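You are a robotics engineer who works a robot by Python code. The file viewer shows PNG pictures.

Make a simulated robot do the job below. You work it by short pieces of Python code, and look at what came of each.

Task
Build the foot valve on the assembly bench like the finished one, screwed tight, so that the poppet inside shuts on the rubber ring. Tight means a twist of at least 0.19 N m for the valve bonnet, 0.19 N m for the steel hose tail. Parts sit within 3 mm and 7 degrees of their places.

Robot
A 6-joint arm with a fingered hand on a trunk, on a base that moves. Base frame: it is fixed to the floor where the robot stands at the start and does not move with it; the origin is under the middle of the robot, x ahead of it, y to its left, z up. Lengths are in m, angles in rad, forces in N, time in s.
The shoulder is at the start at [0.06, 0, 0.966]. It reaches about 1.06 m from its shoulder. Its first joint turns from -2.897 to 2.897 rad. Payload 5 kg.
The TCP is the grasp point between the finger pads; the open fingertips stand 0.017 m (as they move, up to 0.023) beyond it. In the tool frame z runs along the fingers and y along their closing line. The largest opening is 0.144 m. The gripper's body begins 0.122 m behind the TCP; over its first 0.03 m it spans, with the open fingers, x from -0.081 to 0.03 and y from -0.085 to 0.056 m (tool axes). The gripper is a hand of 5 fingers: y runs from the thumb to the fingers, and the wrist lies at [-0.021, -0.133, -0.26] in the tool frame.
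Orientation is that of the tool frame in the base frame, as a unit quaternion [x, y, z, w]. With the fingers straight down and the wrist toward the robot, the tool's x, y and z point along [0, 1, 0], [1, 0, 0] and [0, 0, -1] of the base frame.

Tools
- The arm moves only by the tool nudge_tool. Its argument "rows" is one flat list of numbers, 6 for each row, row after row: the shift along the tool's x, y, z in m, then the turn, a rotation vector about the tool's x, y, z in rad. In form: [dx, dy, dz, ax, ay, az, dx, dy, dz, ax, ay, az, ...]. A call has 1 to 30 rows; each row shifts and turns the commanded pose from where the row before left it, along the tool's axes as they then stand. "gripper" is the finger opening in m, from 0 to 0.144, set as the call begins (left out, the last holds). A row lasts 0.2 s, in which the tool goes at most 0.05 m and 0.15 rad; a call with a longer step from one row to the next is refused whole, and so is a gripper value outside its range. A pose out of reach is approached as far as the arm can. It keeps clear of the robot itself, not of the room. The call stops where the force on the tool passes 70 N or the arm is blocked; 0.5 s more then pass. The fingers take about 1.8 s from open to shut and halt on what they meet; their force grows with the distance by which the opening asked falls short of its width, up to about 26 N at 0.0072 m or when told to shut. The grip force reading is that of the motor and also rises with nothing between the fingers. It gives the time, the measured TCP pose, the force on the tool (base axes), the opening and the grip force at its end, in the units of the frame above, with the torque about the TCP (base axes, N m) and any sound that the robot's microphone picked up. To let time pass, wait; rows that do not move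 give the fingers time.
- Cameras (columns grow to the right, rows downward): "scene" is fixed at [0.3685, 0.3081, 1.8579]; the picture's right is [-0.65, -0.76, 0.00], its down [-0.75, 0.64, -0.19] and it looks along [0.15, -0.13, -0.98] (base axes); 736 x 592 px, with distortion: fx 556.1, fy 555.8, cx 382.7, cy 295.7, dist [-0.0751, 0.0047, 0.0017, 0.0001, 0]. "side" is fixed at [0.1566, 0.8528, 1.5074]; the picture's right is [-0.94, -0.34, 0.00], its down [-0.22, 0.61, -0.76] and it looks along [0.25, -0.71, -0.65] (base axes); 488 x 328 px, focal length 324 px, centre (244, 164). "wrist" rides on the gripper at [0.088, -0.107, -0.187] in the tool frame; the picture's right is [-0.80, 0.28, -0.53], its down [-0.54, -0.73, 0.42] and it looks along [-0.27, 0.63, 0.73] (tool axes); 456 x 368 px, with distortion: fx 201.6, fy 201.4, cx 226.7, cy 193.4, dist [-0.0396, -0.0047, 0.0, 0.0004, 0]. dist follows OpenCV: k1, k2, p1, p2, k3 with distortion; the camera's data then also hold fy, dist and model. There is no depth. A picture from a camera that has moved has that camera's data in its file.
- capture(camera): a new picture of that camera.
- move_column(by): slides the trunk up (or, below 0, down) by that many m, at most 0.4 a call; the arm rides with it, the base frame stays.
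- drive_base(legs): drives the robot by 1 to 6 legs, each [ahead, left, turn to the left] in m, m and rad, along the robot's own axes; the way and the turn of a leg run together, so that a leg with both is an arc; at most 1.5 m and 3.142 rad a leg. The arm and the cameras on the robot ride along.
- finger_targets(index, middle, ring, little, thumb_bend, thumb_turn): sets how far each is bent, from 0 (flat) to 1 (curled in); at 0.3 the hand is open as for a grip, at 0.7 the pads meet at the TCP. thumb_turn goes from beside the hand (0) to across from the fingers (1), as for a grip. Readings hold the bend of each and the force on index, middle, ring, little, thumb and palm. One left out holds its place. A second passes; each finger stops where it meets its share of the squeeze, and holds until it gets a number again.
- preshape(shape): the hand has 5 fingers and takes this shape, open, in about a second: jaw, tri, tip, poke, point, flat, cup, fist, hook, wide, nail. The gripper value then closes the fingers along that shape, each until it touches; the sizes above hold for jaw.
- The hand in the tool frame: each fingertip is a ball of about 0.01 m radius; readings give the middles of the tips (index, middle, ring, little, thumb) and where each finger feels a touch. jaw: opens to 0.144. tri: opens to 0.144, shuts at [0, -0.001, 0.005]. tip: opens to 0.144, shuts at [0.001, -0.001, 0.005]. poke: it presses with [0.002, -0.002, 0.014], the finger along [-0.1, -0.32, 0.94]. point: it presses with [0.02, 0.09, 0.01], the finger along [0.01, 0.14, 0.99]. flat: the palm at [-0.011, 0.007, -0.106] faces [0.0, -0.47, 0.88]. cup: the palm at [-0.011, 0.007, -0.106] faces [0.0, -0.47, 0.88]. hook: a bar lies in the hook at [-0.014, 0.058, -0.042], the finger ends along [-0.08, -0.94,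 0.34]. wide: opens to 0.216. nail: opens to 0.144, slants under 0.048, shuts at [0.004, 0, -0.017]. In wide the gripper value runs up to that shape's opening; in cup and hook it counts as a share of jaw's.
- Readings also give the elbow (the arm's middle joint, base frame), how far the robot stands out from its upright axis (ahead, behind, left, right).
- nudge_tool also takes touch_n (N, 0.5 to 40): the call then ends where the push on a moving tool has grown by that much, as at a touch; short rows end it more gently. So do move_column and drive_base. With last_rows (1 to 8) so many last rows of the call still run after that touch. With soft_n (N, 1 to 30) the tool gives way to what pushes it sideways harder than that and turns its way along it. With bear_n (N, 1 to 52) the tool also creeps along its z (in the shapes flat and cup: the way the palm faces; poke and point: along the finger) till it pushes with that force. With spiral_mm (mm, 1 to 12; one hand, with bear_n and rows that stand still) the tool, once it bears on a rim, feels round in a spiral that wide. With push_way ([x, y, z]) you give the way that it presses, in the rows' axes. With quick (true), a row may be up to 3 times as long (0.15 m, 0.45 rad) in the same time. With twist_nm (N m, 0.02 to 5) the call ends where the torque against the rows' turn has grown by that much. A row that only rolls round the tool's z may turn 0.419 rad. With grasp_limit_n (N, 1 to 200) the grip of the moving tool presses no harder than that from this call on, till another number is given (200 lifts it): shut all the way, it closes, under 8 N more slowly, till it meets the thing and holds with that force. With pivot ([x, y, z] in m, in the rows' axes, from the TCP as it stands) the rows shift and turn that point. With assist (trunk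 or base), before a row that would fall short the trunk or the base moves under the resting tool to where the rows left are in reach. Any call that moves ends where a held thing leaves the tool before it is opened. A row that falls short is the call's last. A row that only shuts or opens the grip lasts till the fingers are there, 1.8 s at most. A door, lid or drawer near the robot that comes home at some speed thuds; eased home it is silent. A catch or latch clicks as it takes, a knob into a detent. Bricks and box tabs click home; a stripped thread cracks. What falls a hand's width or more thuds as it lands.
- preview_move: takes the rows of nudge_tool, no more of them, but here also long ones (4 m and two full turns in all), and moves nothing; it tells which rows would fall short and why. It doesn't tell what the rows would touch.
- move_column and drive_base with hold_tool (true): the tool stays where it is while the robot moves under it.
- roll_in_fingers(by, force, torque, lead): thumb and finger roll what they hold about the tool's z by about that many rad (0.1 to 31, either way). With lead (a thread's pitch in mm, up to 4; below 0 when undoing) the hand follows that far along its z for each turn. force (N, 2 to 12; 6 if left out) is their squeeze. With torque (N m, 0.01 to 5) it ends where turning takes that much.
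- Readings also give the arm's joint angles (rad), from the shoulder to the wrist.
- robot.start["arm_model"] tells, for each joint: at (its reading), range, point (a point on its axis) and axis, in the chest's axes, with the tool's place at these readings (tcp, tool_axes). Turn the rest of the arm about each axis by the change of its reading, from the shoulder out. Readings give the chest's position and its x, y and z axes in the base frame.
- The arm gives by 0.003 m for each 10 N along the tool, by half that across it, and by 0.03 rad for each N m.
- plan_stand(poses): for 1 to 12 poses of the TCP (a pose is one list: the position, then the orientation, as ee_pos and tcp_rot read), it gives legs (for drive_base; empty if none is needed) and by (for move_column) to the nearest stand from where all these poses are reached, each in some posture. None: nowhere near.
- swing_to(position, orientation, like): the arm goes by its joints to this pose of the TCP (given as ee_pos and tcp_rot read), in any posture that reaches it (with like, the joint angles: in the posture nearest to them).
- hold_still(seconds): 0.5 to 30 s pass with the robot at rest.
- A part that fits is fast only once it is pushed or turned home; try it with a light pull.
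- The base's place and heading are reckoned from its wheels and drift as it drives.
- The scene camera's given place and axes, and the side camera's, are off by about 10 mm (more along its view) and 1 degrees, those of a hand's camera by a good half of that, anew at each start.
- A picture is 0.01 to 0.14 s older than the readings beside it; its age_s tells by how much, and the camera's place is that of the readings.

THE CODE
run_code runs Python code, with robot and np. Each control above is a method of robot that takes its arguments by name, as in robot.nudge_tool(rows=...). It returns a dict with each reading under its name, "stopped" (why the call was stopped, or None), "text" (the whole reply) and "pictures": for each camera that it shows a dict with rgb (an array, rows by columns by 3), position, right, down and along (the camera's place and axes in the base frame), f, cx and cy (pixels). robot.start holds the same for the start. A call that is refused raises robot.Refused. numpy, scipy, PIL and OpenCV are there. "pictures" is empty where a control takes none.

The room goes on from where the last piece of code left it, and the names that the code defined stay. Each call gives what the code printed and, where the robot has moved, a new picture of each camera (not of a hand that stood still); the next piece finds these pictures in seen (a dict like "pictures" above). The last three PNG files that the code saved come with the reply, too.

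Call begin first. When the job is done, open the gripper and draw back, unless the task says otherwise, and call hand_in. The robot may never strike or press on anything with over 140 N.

Request:
begin()

```text
The code runs in /workdir/runs/start0.
clock: 0.0
ee_pos: [0.087, 0.4478, 1.0346]
tcp_rot: [0.707, 0.707, 0.0, -0.001]
contact_force: [0.8, -0.3, -0.2]
wrist_torque: [0.01, 0.01, -0.02]
grip_width: 0.1438
gripper_force: 0.0
shape: jaw
bend: [0.3, 0.3, 0.3, 0.3, 0.3, 0.97]
finger forces: [0.1, 0.0, 0.0, 0.0, 0.1, 0.0]
fingertips: [[0.0087, 0.0815, 0.0049], [-0.0156, 0.0815, 0.0064], [-0.0387, 0.0833, 0.0001], [-0.0606, 0.08, -0.0257], [0.0, -0.0827, 0.0027]]
joint angles: [-1.815, -0.037, 0.0, 1.765, -1.251, 1.936, 1.232]
elbow: [0.0546, 0.0246, 1.3192]
trunk travel left (down, up): [-0.375, 0.215]
robot x, y, heading: [-0.0011, -0.0002, 0.008]
stands out: [0.319, 0.319, 0.553, 0.319]
chest position: [-0.0001, 0.0009, 0.9653]
chest axes: [[1.0, 0.0, 0.0005], [0.0, 1.0, -0.0014], [-0.0005, 0.0014, 1.0]]
at 0 s; pictures: scene, wrist, side
```

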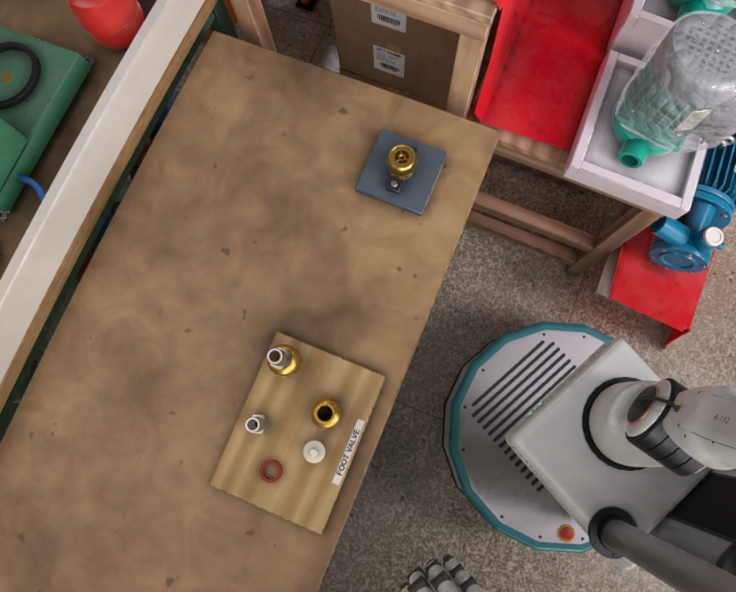

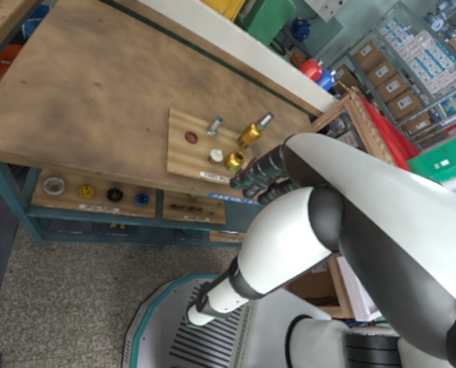

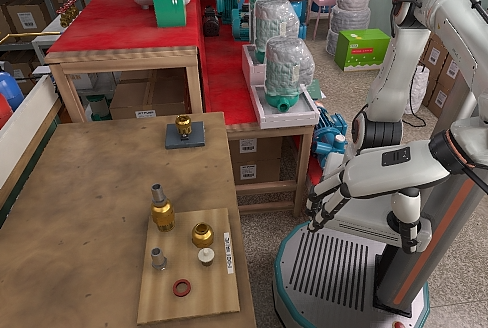

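```python
import cv2, json
from PIL import Image
st=robot.start
for k,v in st.items():
    if k not in('pictures','text'): print(k, v)
for k,p in st['pictures'].items():
    print(k,{a:b for a,b in p.items() if a!='rgb'}, p['rgb'].shape)
def crop(p,x0,y0,x1,y1,s,name):
    im=Image.fromarray(p['rgb']).crop((x0,y0,x1,y1)).resize((int((x1-x0)*s),int((y1-y0)*s)),Image.BICUBIC); im.save(name)
P=st['pictures']
crop(P['scene'],200,320,400,540,5,'a.png')
crop(P['scene'],345,115,460,225,8,'b.png')
crop(P['side'],120,100,260,328,5,'c.png')
```

```text
stopped None
clock 0.0
ee_pos [0.087, 0.4478, 1.0346]
tcp_rot [0.707, 0.707, 0.0, -0.001]
contact_force [0.8, -0.3, -0.2]
wrist_torque [0.01, 0.01, -0.02]
grip_width 0.1438
gripper_force 0.0
shape jaw
bend [0.3, 0.3, 0.3, 0.3, 0.3, 0.97]
finger forces [0.1, 0.0, 0.0, 0.0, 0.1, 0.0]
fingertips [[0.0087, 0.0815, 0.0049], [-0.0156, 0.0815, 0.0064], [-0.0387, 0.0833, 0.0001], [-0.0606, 0.08, -0.0257], [0.0, -0.0827, 0.0027]]
joint angles [-1.815, -0.037, 0.0, 1.765, -1.251, 1.936, 1.232]
elbow [0.0546, 0.0246, 1.3192]
trunk travel left (down, up) [-0.375, 0.215]
robot x, y, heading [-0.0011, -0.0002, 0.008]
stands out [0.319, 0.319, 0.553, 0.319]
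chest position [-0.0001, 0.0009, 0.9653]
chest axes [[1.0, 0.0, 0.0005], [0.0, 1.0, -0.0014], [-0.0005, 0.0014, 1.0]]
arm_model {'at': [-1.81462, -0.03613, 0.0, 1.76435, -1.2514, 1.93627, 1.23185], 'range': [[-2.86234, 2.86234], [-1.46608, 2.05949], [0.0, 0.0], [0.03491, 2.56563], [-2.86234, 2.86234], [-2.86234, 2.86234], [-3.00197, 3.00197]], 'point': [[0.0604, -0.0011, -0.1714], [0.0605, -0.0014, 0.0002], [0.0615, -0.0053, 0.1063], [0.0543, 0.0237, 0.3552], [0.0215, 0.1554, 0.3734], [-0.045, 0.4229, 0.3301], [-0.003, 0.423, 0.2741]], 'axis': [[-0.0005, 0.0014, -1.0], [-0.9704, -0.2415, 0.0001], [0.0, 0.0, 0.0], [-0.9704, -0.2415, 0.0001], [-0.2386, 0.9586, -0.1553], [-0.3524, 0.2899, -0.8898], [0.6006, 0.0014, -0.7995]], 'slides': [False, False, False, False, False, False, False], 'tcp': [0.0879, 0.4447, 0.0697], 'tool_axes': [[0.0004, 1.0, 0.0021], [1.0, -0.0004, -0.0015], [-0.0015, 0.0021, -1.0]]}
scene {'position': array([0.3685, 0.3081, 1.8579]), 'right': array([-0.6485, -0.7613,  0.    ]), 'down': array([-0.7469,  0.6362, -0.1935]), 'along': array([ 0.1473, -0.1255, -0.9811]), 'f': 556.1, 'cx': 382.7, 'cy': 295.7, 'fy': 555.8, 'dist': array([-0.0751,  0.0047,  0.0017,  0.0001,  0.    ]), 'model': 'radial', 'age_s': 0.082} (592, 736, 3)
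wrist {'position': array([-0.0208,  0.5348,  1.2205]), 'right': array([ 0.2848, -0.7962,  0.5339]), 'down': array([-0.7263, -0.5427, -0.4218]), 'along': array([ 0.6255, -0.2676, -0.7328]), 'f': 201.6, 'cx': 226.7, 'cy': 193.4, 'fy': 201.4, 'dist': array([-0.0396, -0.0047,  0.    ,  0.0004,  0.    ]), 'model': 'radial', 'age_s': 0.094} (368, 456, 3)
side {'position': array([0.1566, 0.8528, 1.5074]), 'right': array([-0.9418, -0.3361,  0.    ]), 'down': array([-0.2191,  0.614 , -0.7583]), 'along': array([ 0.2548, -0.7142, -0.6519]), 'f': 324.3, 'cx': 244.0, 'cy': 164.0, 'age_s': 0.104} (328, 488, 3)
at 0 s; pictures: a.png, b.png, c.png
```

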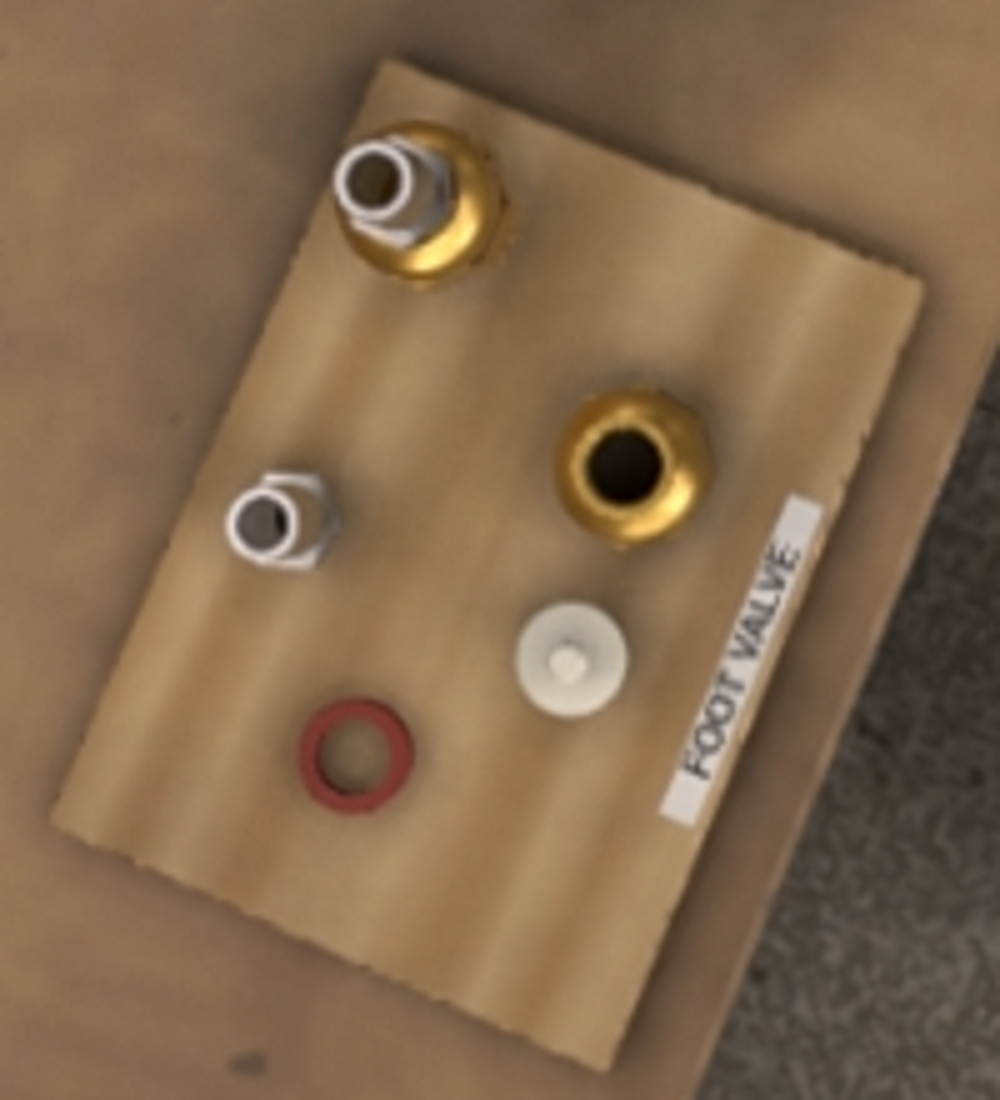

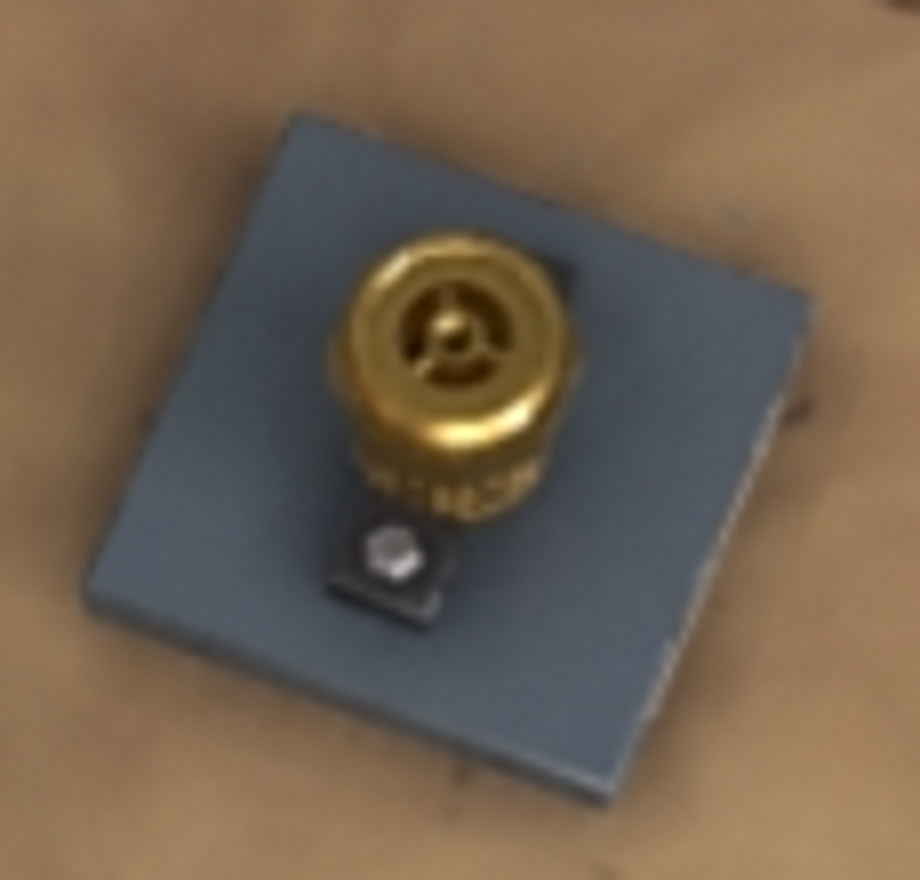

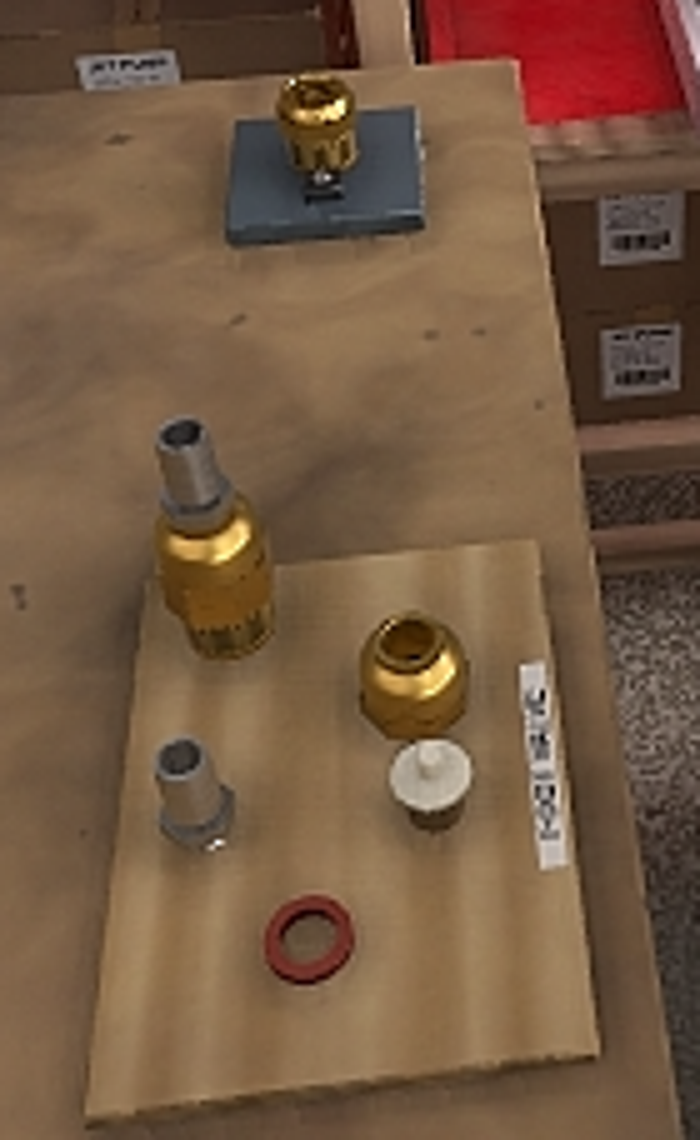

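```python
from scipy.spatial.transform import Rotation as Rot
def camR(p): return np.array([p['right'],p['down'],p['along']],float).T
def camK(p): return np.array([[p['f'],0,p['cx']],[0,p.get('fy',p['f']),p['cy']],[0,0,1.]])
def camD(p): return np.array(p.get('dist',np.zeros(5)),float)
def ray(p,u,v):
    n=cv2.undistortPointsIter(np.array([[[u,v]]],float),camK(p),camD(p),None,None,(3,50,1e-9))[0,0]
    d=camR(p)@np.array([n[0],n[1],1.]); return np.array(p['position'],float),d/np.linalg.norm(d)
def proj(p,X):
    X=np.atleast_2d(np.array(X,float)); Xc=(X-np.array(p['position']))@camR(p)
    uv,_=cv2.projectPoints(Xc,np.zeros(3),np.zeros(3),camK(p),camD(p)); return uv[:,0]
def tri(obs):
    A=np.zeros((3,3));b=np.zeros(3);rs=[]
    for p,u,v in obs:
        o,d=ray(p,u,v);M=np.eye(3)-np.outer(d,d);A+=M;b+=M@o;rs.append((o,M))
    X=np.linalg.solve(A,b);return X,[np.linalg.norm(M@(X-o)) for o,M in rs]
def onz(p,u,v,z):
    o,d=ray(p,u,v);return o+d*(z-o[2])/d[2]
np.set_printoptions(precision=4,suppress=True,linewidth=160)
A=lambda x,y:(200+x/5-.5,320+y/5-.5)
B=lambda x,y:(345+x/8-.5,115+y/8-.5)
C=lambda x,y:(120+x/5-.5,100+y/5-.5)
pts={'ring':(A(357,756),C(310,937)),'poptop':(A(567,662),C(429,752)),'popdisc':(A(572,659),C(431,773)),'bonnet':(A(625,466),C(406,638)),'tail':(A(262,523),C(179,757)),'fin':(A(374,181),C(182,433)),'body':(B(455,335),C(316,93)),
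'b1':(A(52,820),C(86,1115)),'b2':(A(610,1070),C(598,1052)),'b3':(A(923,283),C(537,541)),'p1':(B(85,592),C(227,233)),'p2':(B(610,790),C(424,222)),'p3':(B(812,300),C(416,107)),'p4':(B(298,112),C(235,121)),
'tc':((499,131),C(516,61))}
for k,(a,c) in pts.items():
    print(k,*tri([(P['scene'],*a),(P['side'],*c)]))
```

```text
ring [0.4143 0.5422 0.8113] [np.float64(0.004421710046236004), np.float64(0.004421710046235845)]
poptop [0.3905 0.4566 0.8498] [np.float64(0.004818092682826204), np.float64(0.004818092682826075)]
popdisc [0.3905 0.457  0.8331] [np.float64(0.004927552805134272), np.float64(0.004927552805134256)]
bonnet [0.4301 0.398  0.8489] [np.float64(0.005140280682339546), np.float64(0.005140280682339653)]
tail [0.495  0.5066 0.8631] [np.float64(0.0035399615698756973), np.float64(0.0035399615698756795)]
fin [0.5457 0.3929 0.9514] [np.float64(0.002610343845591588), np.float64(0.0026103438455913758)]
body [ 0.7062 -0.0248  0.8598] [np.float64(0.001935326744441428), np.float64(0.0019353267444415458)]
b1 [0.4678 0.6439 0.8071] [np.float64(0.0035494697096293496), np.float64(0.0035494697096293167)]
b2 [0.2715 0.5434 0.8033] [np.float64(0.006462366189404712), np.float64(0.006462366189404798)]
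b3 [0.4119 0.2726 0.7964] [np.float64(0.004229610530765168), np.float64(0.004229610530765009)]
p1 [0.7369 0.0709 0.7918] [np.float64(0.002223066778407264), np.float64(0.0022230667784070473)]
p2 [0.6122 0.0023 0.7847] [np.float64(0.0028712914485192176), np.float64(0.002871291448519688)]
p3 [ 0.6772 -0.1238  0.7933] [np.float64(0.002833622449346504), np.float64(0.002833622449346411)]
p4 [ 0.8035 -0.057   0.7934] [np.float64(0.0023156688012408912), np.float64(0.0023156688012408305)]
tc [ 0.6475 -0.2557  0.7658] [np.float64(0.0021228731864022317), np.float64(0.002122873186402348)]
at 0 s; pictures: none, as the robot has not moved
```

```python
from scipy.spatial.transform import Slerp
last=dict(st)
R0=np.array([[0,1,0],[1,0,0],[0,0,-1.]]).T
def Rz(a): return Rot.from_rotvec([0,0,a]).as_matrix()
def Rdown(yaw_deg): return Rz(np.radians(yaw_deg))@R0
def pose(r=None):
    r=r or last
    return np.array(r['ee_pos'],float),Rot.from_quat(r['tcp_rot']).as_matrix()
def brief(r,extra=()):
    p,R=pose(r)
    yaw=np.degrees(np.arctan2(R[1,1],R[0,1]))
    print('t',r['clock'],'p',p,'yaw %.1f'%yaw,'z',R[:,2],'F',r['contact_force'],'T',r['wrist_torque'],'w',r['grip_width'],'gf',r['gripper_force'],'ff',r['finger forces'],'stop',r['stopped'],*[(k,r.get(k)) for k in extra])
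def upd(r,show=True):
    global last
    last=r
    if show: brief(r)
    return r
def mkrows(p0,Ra,p1,Rb,step=0.04,astep=0.12):
    rv=Rot.from_matrix(Ra.T@Rb).as_rotvec()
    n=int(max(1,np.ceil(np.linalg.norm(p1-p0)/step),np.ceil(np.linalg.norm(rv)/astep)))
    rows=[];R=Ra.copy()
    for i in range(n):
        rows.append(list(R.T@((p1-p0)/n))+list(rv/n)); R=R@Rot.from_rotvec(rv/n).as_matrix()
    return rows
def flat(rows): return [float(x) for r in rows for x in r]
def goto(p1,Rb=None,step=0.04,astep=0.12,show=True,**kw):
    p0,Ra=pose()
    if Rb is None: Rb=Ra
    rows=mkrows(p0,Ra,np.array(p1,float),Rb,step,astep)
    for i in range(0,len(rows),30):
        r=upd(robot.nudge_tool(rows=flat(rows[i:i+30]),**kw),show)
        if r['stopped']: break
    return r
def prev(p1,Rb=None):
    p0,Ra=pose()
    if Rb is None: Rb=Ra
    rows=mkrows(p0,Ra,np.array(p1,float),Rb,0.05,0.15)
    print(robot.preview_move(rows=flat(rows))['text'])
prev([0.40,0.46,1.04],Rdown(30))
r=goto([0.36,0.46,1.04],Rdown(30))
print(r['text'])
```

```text
every row is in reach
fingertips at the last pose, as now bent (base frame): [[0.466, 0.507, 1.035], [0.479, 0.486, 1.034], [0.492, 0.467, 1.04], [0.5, 0.446, 1.066], [0.328, 0.417, 1.037]]
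t 2.6 p [0.3593 0.4629 1.0392] yaw 30.0 z [ 0.0052 -0.003  -1.    ] F [-0.1, -0.2, 0.7] T [0.02, -0.02, 0.0] w 0.1438 gf 0.1 ff [0.0, 0.0, 0.0, 0.0, 0.0, 0.0] stop None
clock: 2.6
ee_pos: [0.3593, 0.4629, 1.0392]
tcp_rot: [0.5, 0.866, 0.0, 0.003]
contact_force: [-0.1, -0.2, 0.7]
wrist_torque: [0.02, -0.02, 0.0]
grip_width: 0.1438
gripper_force: 0.1
shape: jaw
bend: [0.3, 0.3, 0.3, 0.3, 0.3, 0.97]
finger forces: [0.0, 0.0, 0.0, 0.0, 0.0, 0.0]
fingertips: [[0.0087, 0.0815, 0.0049], [-0.0156, 0.0815, 0.0064], [-0.0387, 0.0833, 0.0001], [-0.0619, 0.0797, -0.0273], [0.0, -0.0827, 0.0027]]
joint angles: [-1.096, -0.08, 0.0, 1.798, -0.717, 1.059, 0.464]
elbow: [0.0666, 0.0093, 1.3213]
joints allow a turn about the tool's z of: [1.745, -2.269]
trunk travel left (down, up): [-0.375, 0.215]
robot x, y, heading: [-0.0011, -0.0002, 0.008]
stands out: [0.473, 0.319, 0.525, 0.319]
chest position: [0.0007, 0.0011, 0.9657]
chest axes: [[1.0, -0.0001, -0.0001], [0.0001, 1.0, -0.0013], [0.0001, 0.0013, 1.0]]
at 3 s; pictures: scene, wrist, side
```

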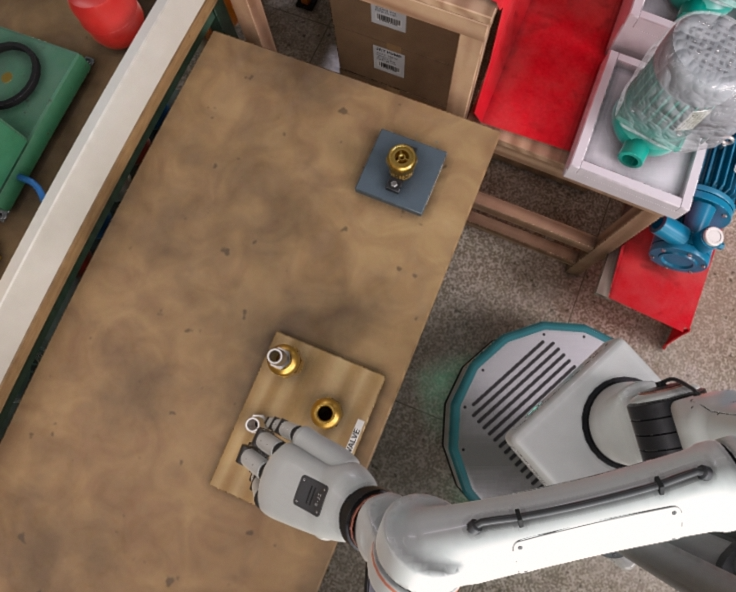

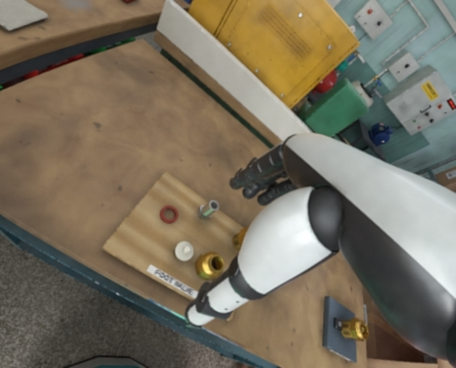

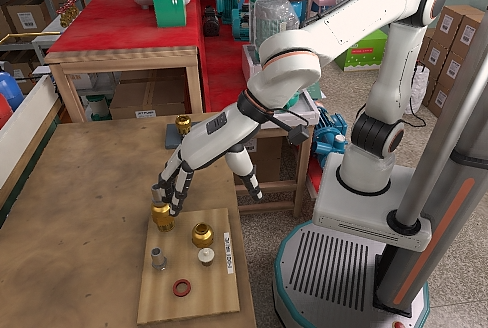

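```python
views=[]
def snap(tag,cams=('wrist',)):
    out={}
    for c in cams:
        r=robot.capture(camera=c); p=r['pictures'][c]; out[c]=p
        views.append(dict(tag=tag,cam=c,p=p,pose=pose(),joints=last['joint angles']))
    return out
def V(tag,cam='wrist'):
    return [v for v in views if v['tag']==tag and v['cam']==cam][-1]['p']
def up(p,s,name,box=None):
    h,w=p['rgb'].shape[:2]; box=box or (0,0,w,h); crop(p,*box,s,name)
r=robot.capture(camera='wrist'); print(r.keys()); print(r['text'])
snap('v0')
goto([0.33,0.40,0.92],Rdown(30)); snap('v1')
up(V('v1'),3,'a.png')
```

```text
dict_keys(['stopped', 'text', 'taken', 'pictures'])
taken
t 4.0 p [0.3286 0.3969 0.9194] yaw 30.0 z [-0.0017  0.001  -1.    ] F [0.2, 1.1, 0.5] T [-0.02, 0.03, 0.0] w 0.1438 gf 0.1 ff [0.1, 0.0, 0.0, 0.1, 0.1, 0.0] stop None
at 4 s; pictures: scene, wrist, side, a.png
```

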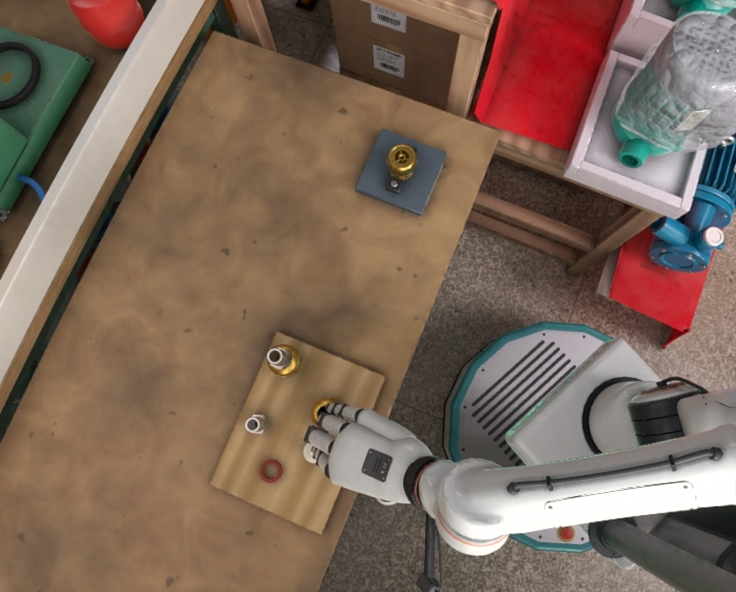

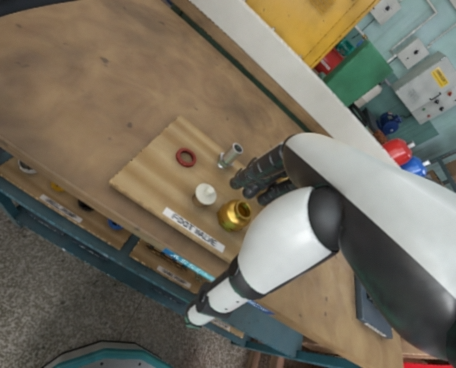

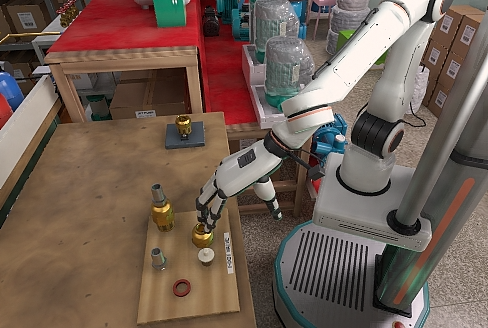

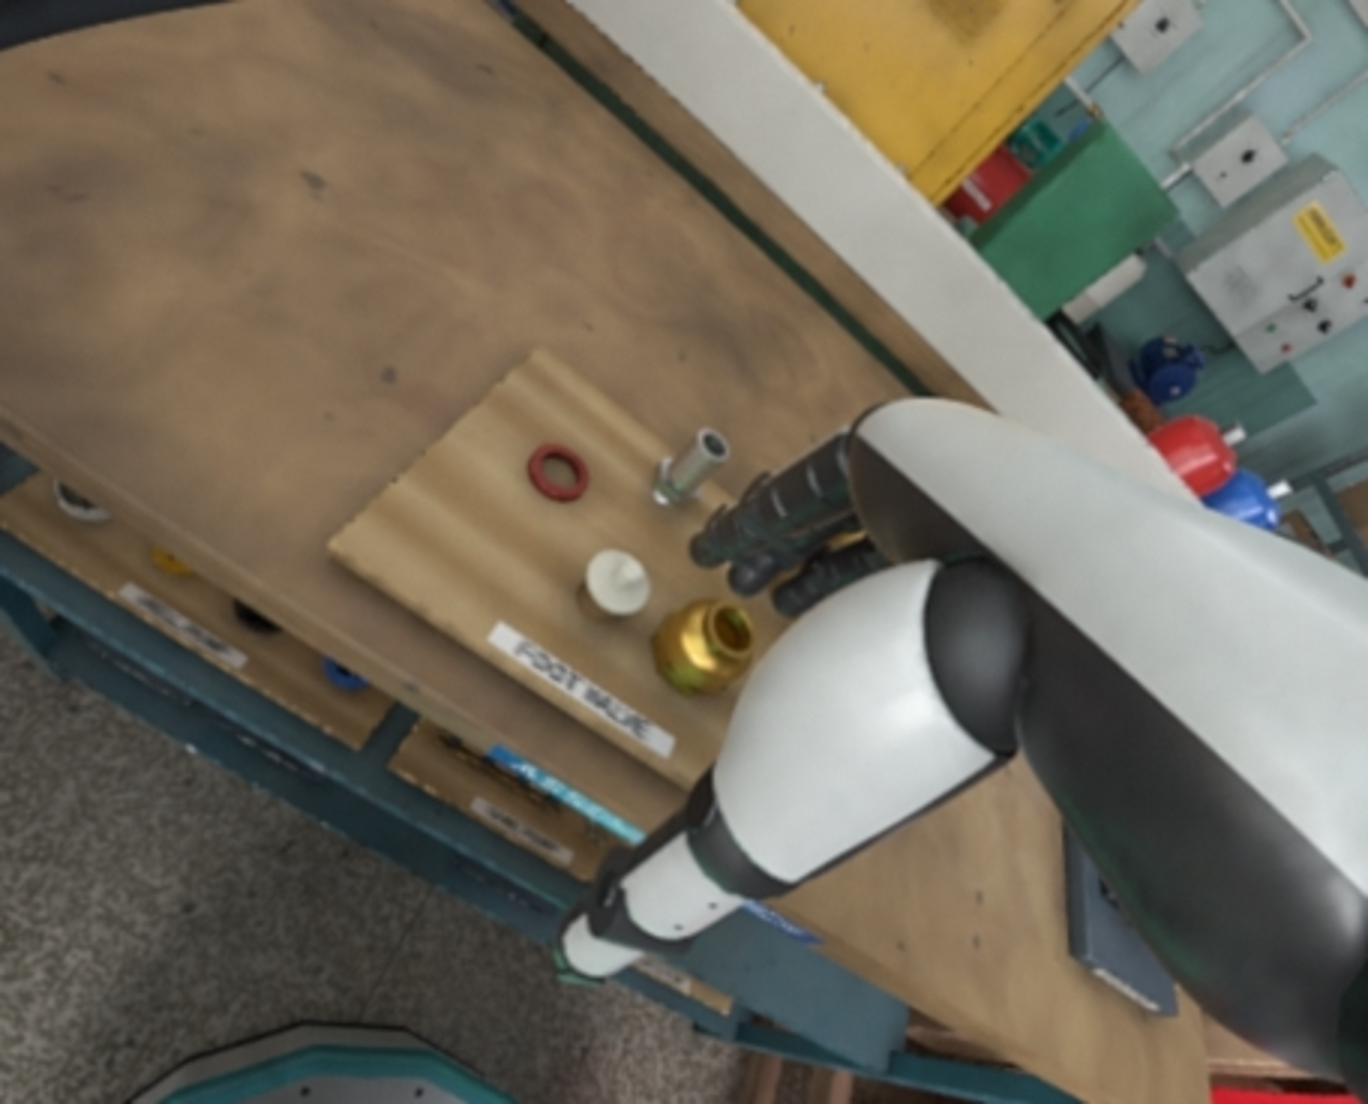

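```python
goto([0.39,0.275,0.92],Rdown(30)); 
goto([0.39,0.275,0.86],Rdown(30)); upd(robot.hold_still(seconds=0.5)); snap('v2')
up(V('v2'),3,'a.png')
```

```text
t 5.3 p [0.3888 0.2713 0.9241] yaw 30.2 z [-0.0059  0.0057 -1.    ] F [0.0, -0.1, 0.2] T [-0.04, 0.02, -0.05] w 0.1438 gf 0.2 ff [0.0, 0.0, 0.1, 0.1, 0.1, 0.0] stop None
t 6.1 p [0.3927 0.2793 0.8588] yaw 30.2 z [-0.0033 -0.0097 -0.9999] F [0.4, -0.3, 0.3] T [0.0, 0.04, -0.02] w 0.1438 gf 0.0 ff [0.0, 0.0, 0.0, 0.0, 0.0, 0.0] stop None
t 6.6 p [0.3923 0.2793 0.8587] yaw 30.1 z [ 0.0005 -0.0072 -1.    ] F [-0.3, -0.3, 0.6] T [0.0, 0.0, -0.01] w 0.1438 gf 0.1 ff [0.0, 0.0, 0.0, 0.0, 0.1, 0.0] stop None
at 7 s; pictures: scene, wrist, side, a.png
```

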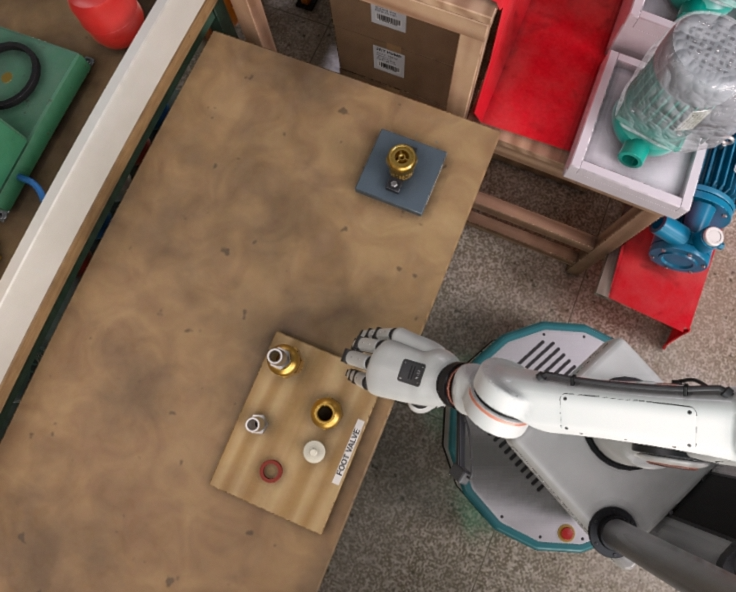

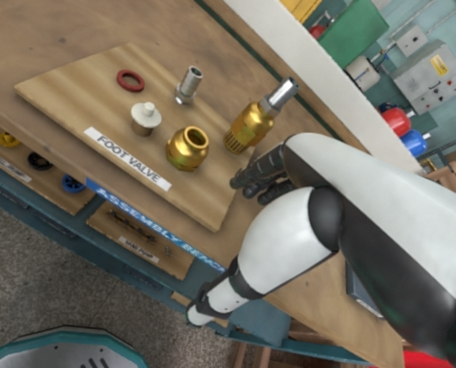

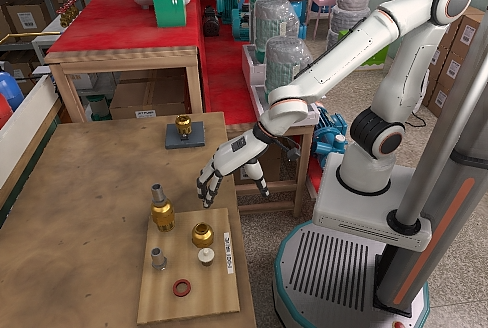

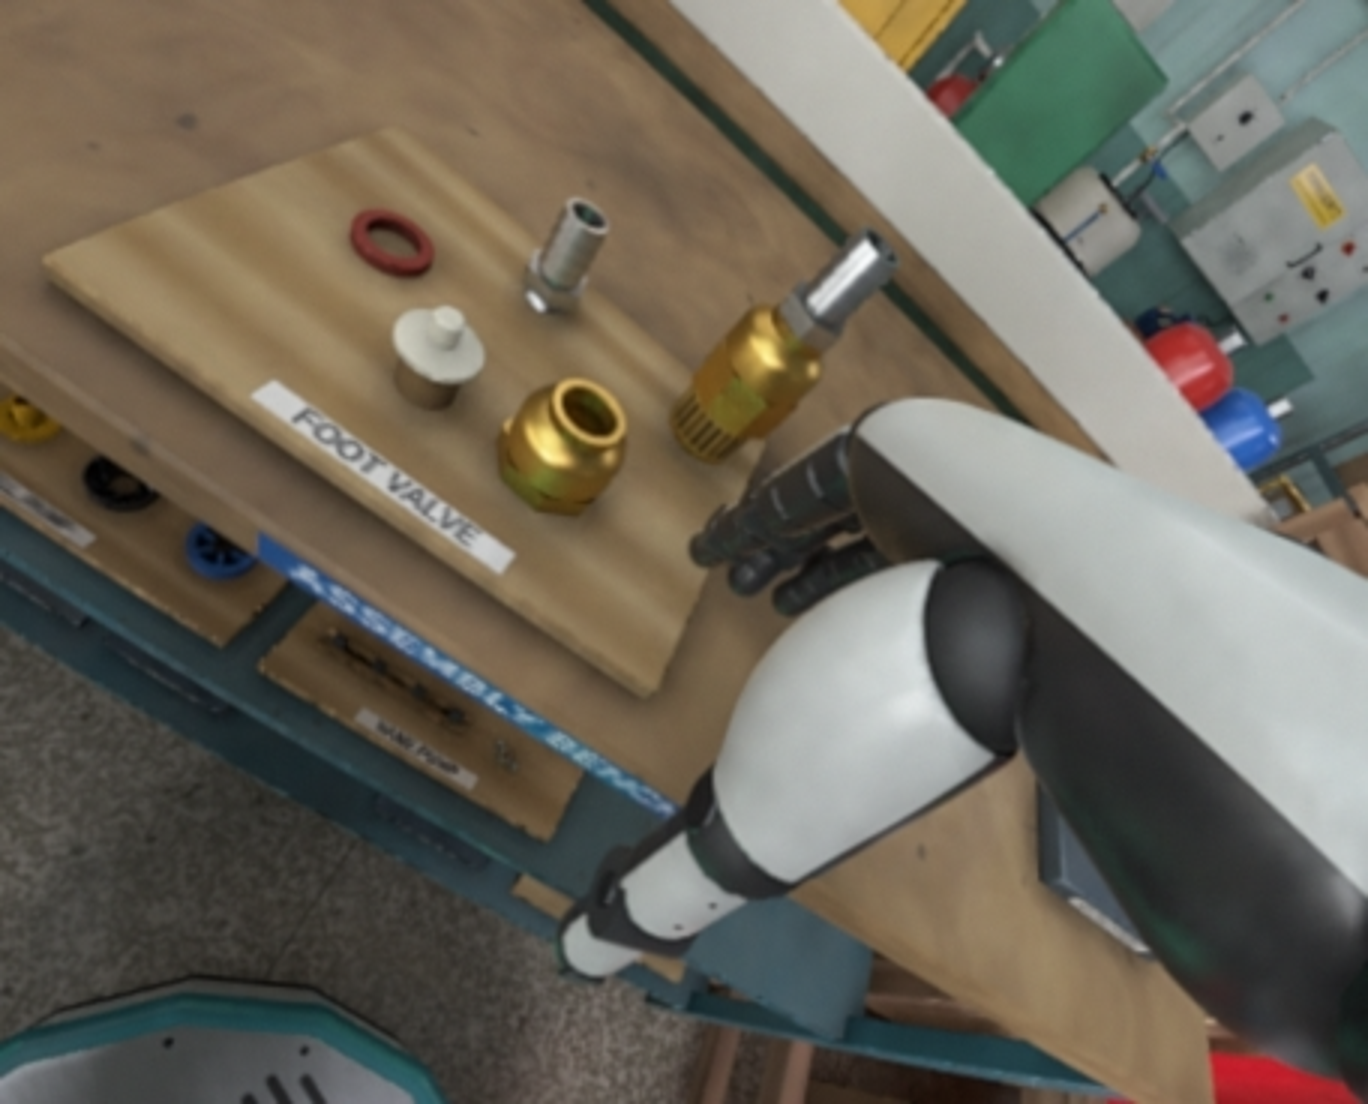

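```python
def settle(show=True): return upd(robot.hold_still(seconds=0.6),show)
def go(p,R=None,**kw):
    r=goto(p,R,show=False,**kw)
    if r['stopped']: brief(r); return r
    return settle()
go([0.39,0.275,0.92],Rdown(30))
go([0.40,0.28,0.92],Rdown(-15)); snap('v3')
go([0.38,0.30,1.02],Rdown(30))
go([0.50,0.46,1.02],Rdown(75)); snap('v4')
go([0.56,0.56,1.0],Rdown(75))
go([0.56,0.56,0.92],Rdown(75)); snap('v5')
up(V('v3'),3,'a.png');up(V('v4'),3,'b.png');up(V('v5'),3,'c.png')
```

```text
t 8.0 p [0.3897 0.2718 0.9186] yaw 29.7 z [ 0.0003  0.0045 -1.    ] F [-0.3, -0.8, 0.5] T [-0.05, -0.01, 0.02] w 0.1438 gf 0.1 ff [0.1, 0.0, 0.0, 0.0, 0.0, 0.0] stop None
t 10.4 p [0.4026 0.2815 0.9196] yaw -15.0 z [ 0.0033 -0.0076 -1.    ] F [0.5, -0.4, -0.5] T [0.03, -0.01, -0.02] w 0.1438 gf 0.1 ff [0.0, 0.0, 0.0, 0.0, 0.0, 0.0] stop None
t 13.0 p [0.3794 0.2997 1.0199] yaw 30.0 z [ 0.0003  0.0045 -1.    ] F [0.0, -0.5, 0.3] T [0.01, 0.0, -0.01] w 0.1438 gf 0.1 ff [0.0, 0.0, 0.1, 0.0, 0.0, 0.0] stop None
t 15.6 p [0.4977 0.459  1.0206] yaw 74.9 z [-0.004   0.0005 -1.    ] F [0.4, 0.0, -0.2] T [0.01, 0.06, 0.01] w 0.1439 gf 0.0 ff [0.0, 0.1, 0.0, 0.0, 0.1, 0.0] stop None
t 18.1 p [0.562  0.5602 0.9972] yaw 74.9 z [-0.004   0.0005 -1.    ] F [-0.6, 0.2, -1.0] T [0.02, -0.02, 0.0] w 0.1439 gf 0.1 ff [0.1, 0.0, 0.0, 0.0, 0.0, 0.0] stop None
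t 19.6 p [0.5586 0.5597 0.9217] yaw 74.8 z [ 0.0034 -0.0045 -1.    ] F [-0.3, -0.2, -0.7] T [0.05, 0.0, -0.01] w 0.1439 gf 0.1 ff [0.1, 0.0, 0.0, 0.1, 0.1, 0.0] stop None
at 20 s; pictures: scene, wrist, side, a.png, b.png, c.png
```

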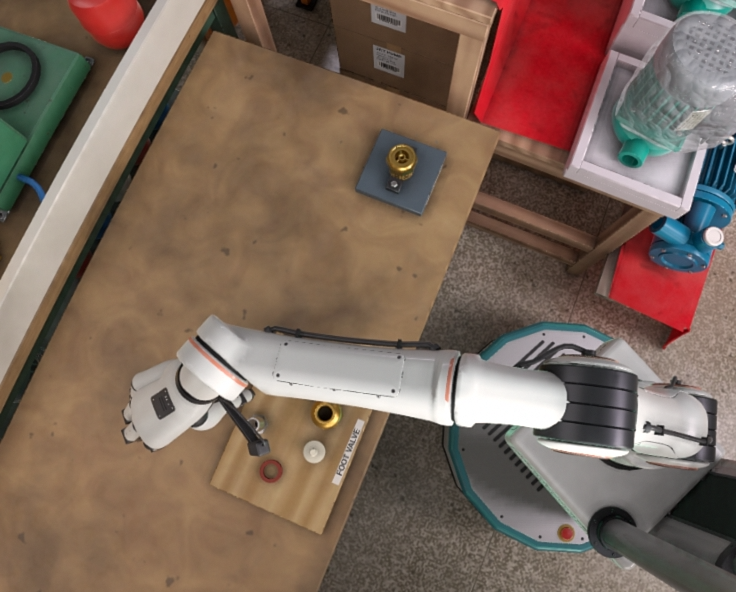

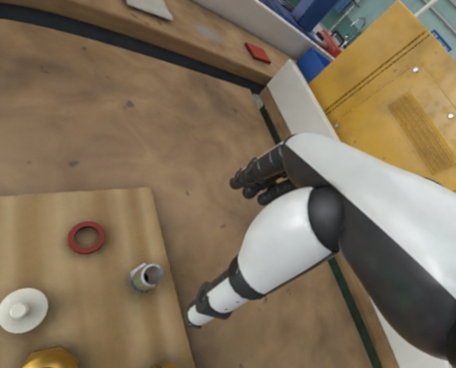

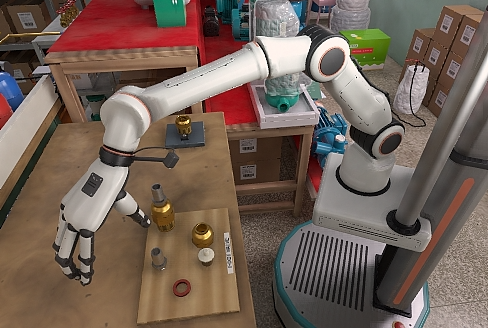

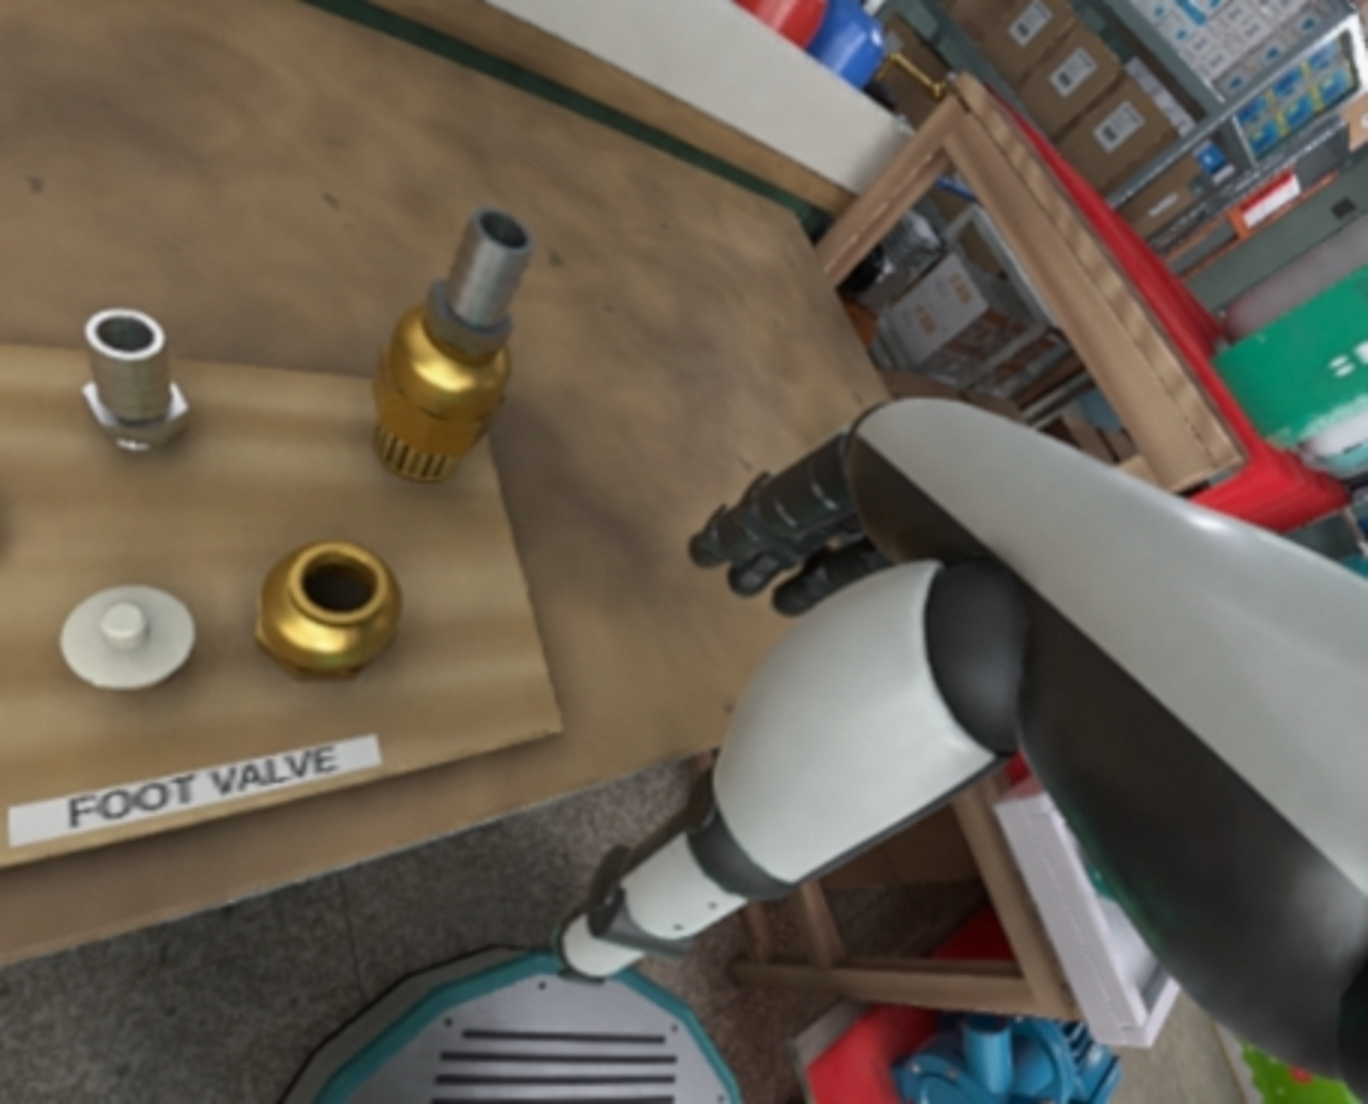

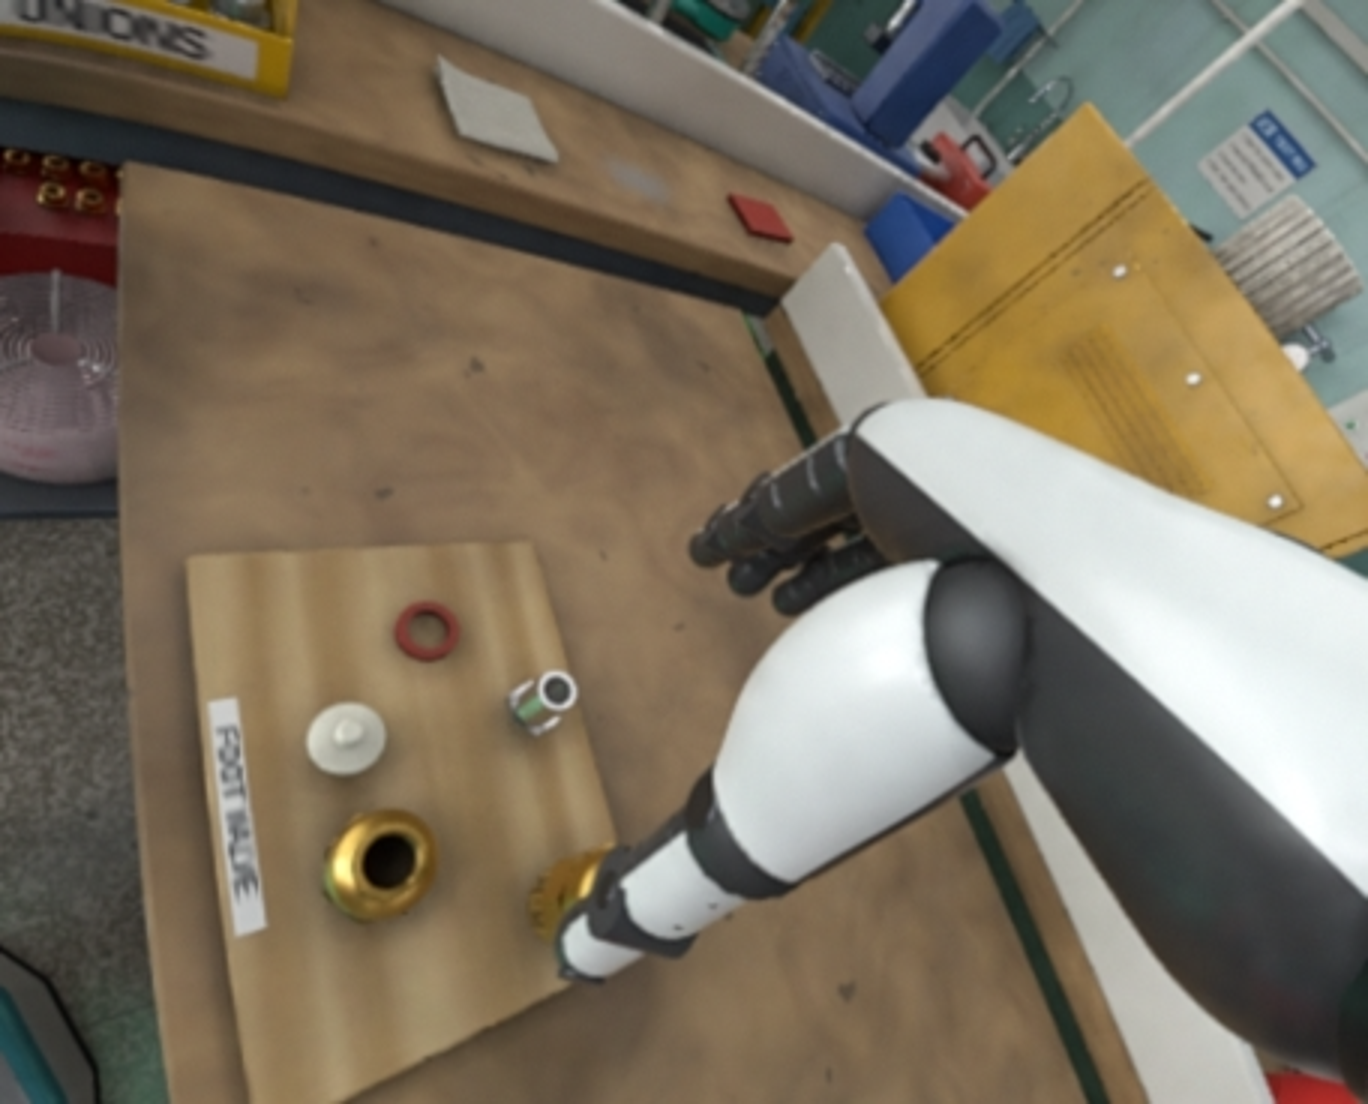

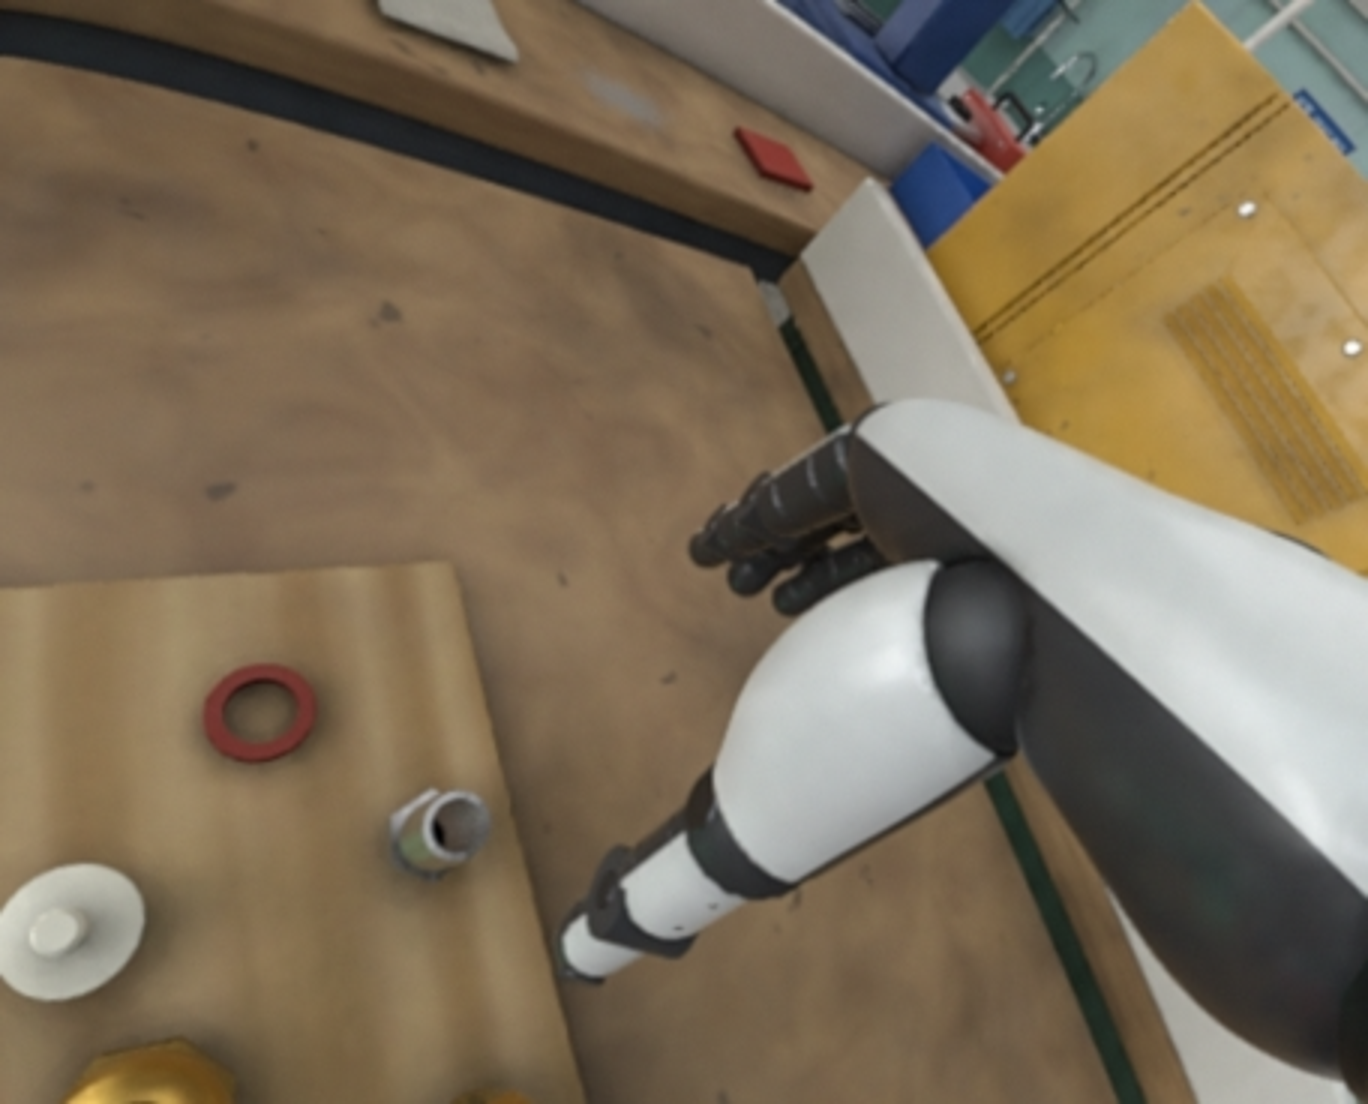

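```python
go([0.56,0.56,1.04],Rdown(75))
go([0.50,0.25,1.04],Rdown(20))
go([0.66,-0.08,0.95],Rdown(0)); snap('b0')
go([0.80,-0.12,0.95],Rdown(0))
go([0.80,-0.12,0.86],Rdown(0)); snap('b1')
up(V('b0'),3,'a.png');up(V('b1'),3,'b.png')
```

```text
t 21.2 p [0.5613 0.5617 1.0366] yaw 75.4 z [-0.0037  0.0025 -1.    ] F [-0.5, -0.1, -0.7] T [-0.01, 0.0, 0.0] w 0.1439 gf 0.1 ff [0.0, 0.1, 0.0, 0.1, 0.0, 0.0] stop None
t 24.1 p [0.4969 0.2485 1.0434] yaw 19.8 z [ 0.0061 -0.0018 -1.    ] F [-0.4, 0.0, -0.2] T [0.0, -0.03, -0.01] w 0.1439 gf 0.1 ff [0.0, 0.0, 0.0, 0.0, 0.0, 0.0] stop None
t 27.7 p [ 0.6636 -0.0782  0.9483] yaw 0.0 z [-0.0014  0.0071 -1.    ] F [0.6, -0.4, 0.2] T [0.01, 0.04, -0.05] w 0.1439 gf 0.1 ff [0.0, 0.1, 0.0, 0.0, 0.1, 0.1] stop None
t 29.6 p [ 0.7877 -0.1004  0.9439] yaw 0.6 z [ 0.0398 -0.0451 -0.9982] F [-41.2, 43.3, -7.8] T [-1.97, -1.69, 0.25] w 0.1439 gf 0.1 ff [0.1, 0.0, 8.2, 51.7, 0.1, 0.0] stop None
t 30.4 p [ 0.786  -0.0927  0.9347] yaw 2.6 z [ 0.0566 -0.0708 -0.9959] F [-28.8, 31.1, -6.2] T [-0.97, -0.71, 0.65] w 0.1439 gf 0.0 ff [0.0, 0.0, 0.1, 41.0, 0.0, 0.0] stop stopped in row 2: the force on the tool passed its limit at 74 N (the readings are from after the stop); the commanded pose is now the measured one
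at 30 s; hardest force stop 74 N; pictures: scene, wrist, side, a.png, b.png
```

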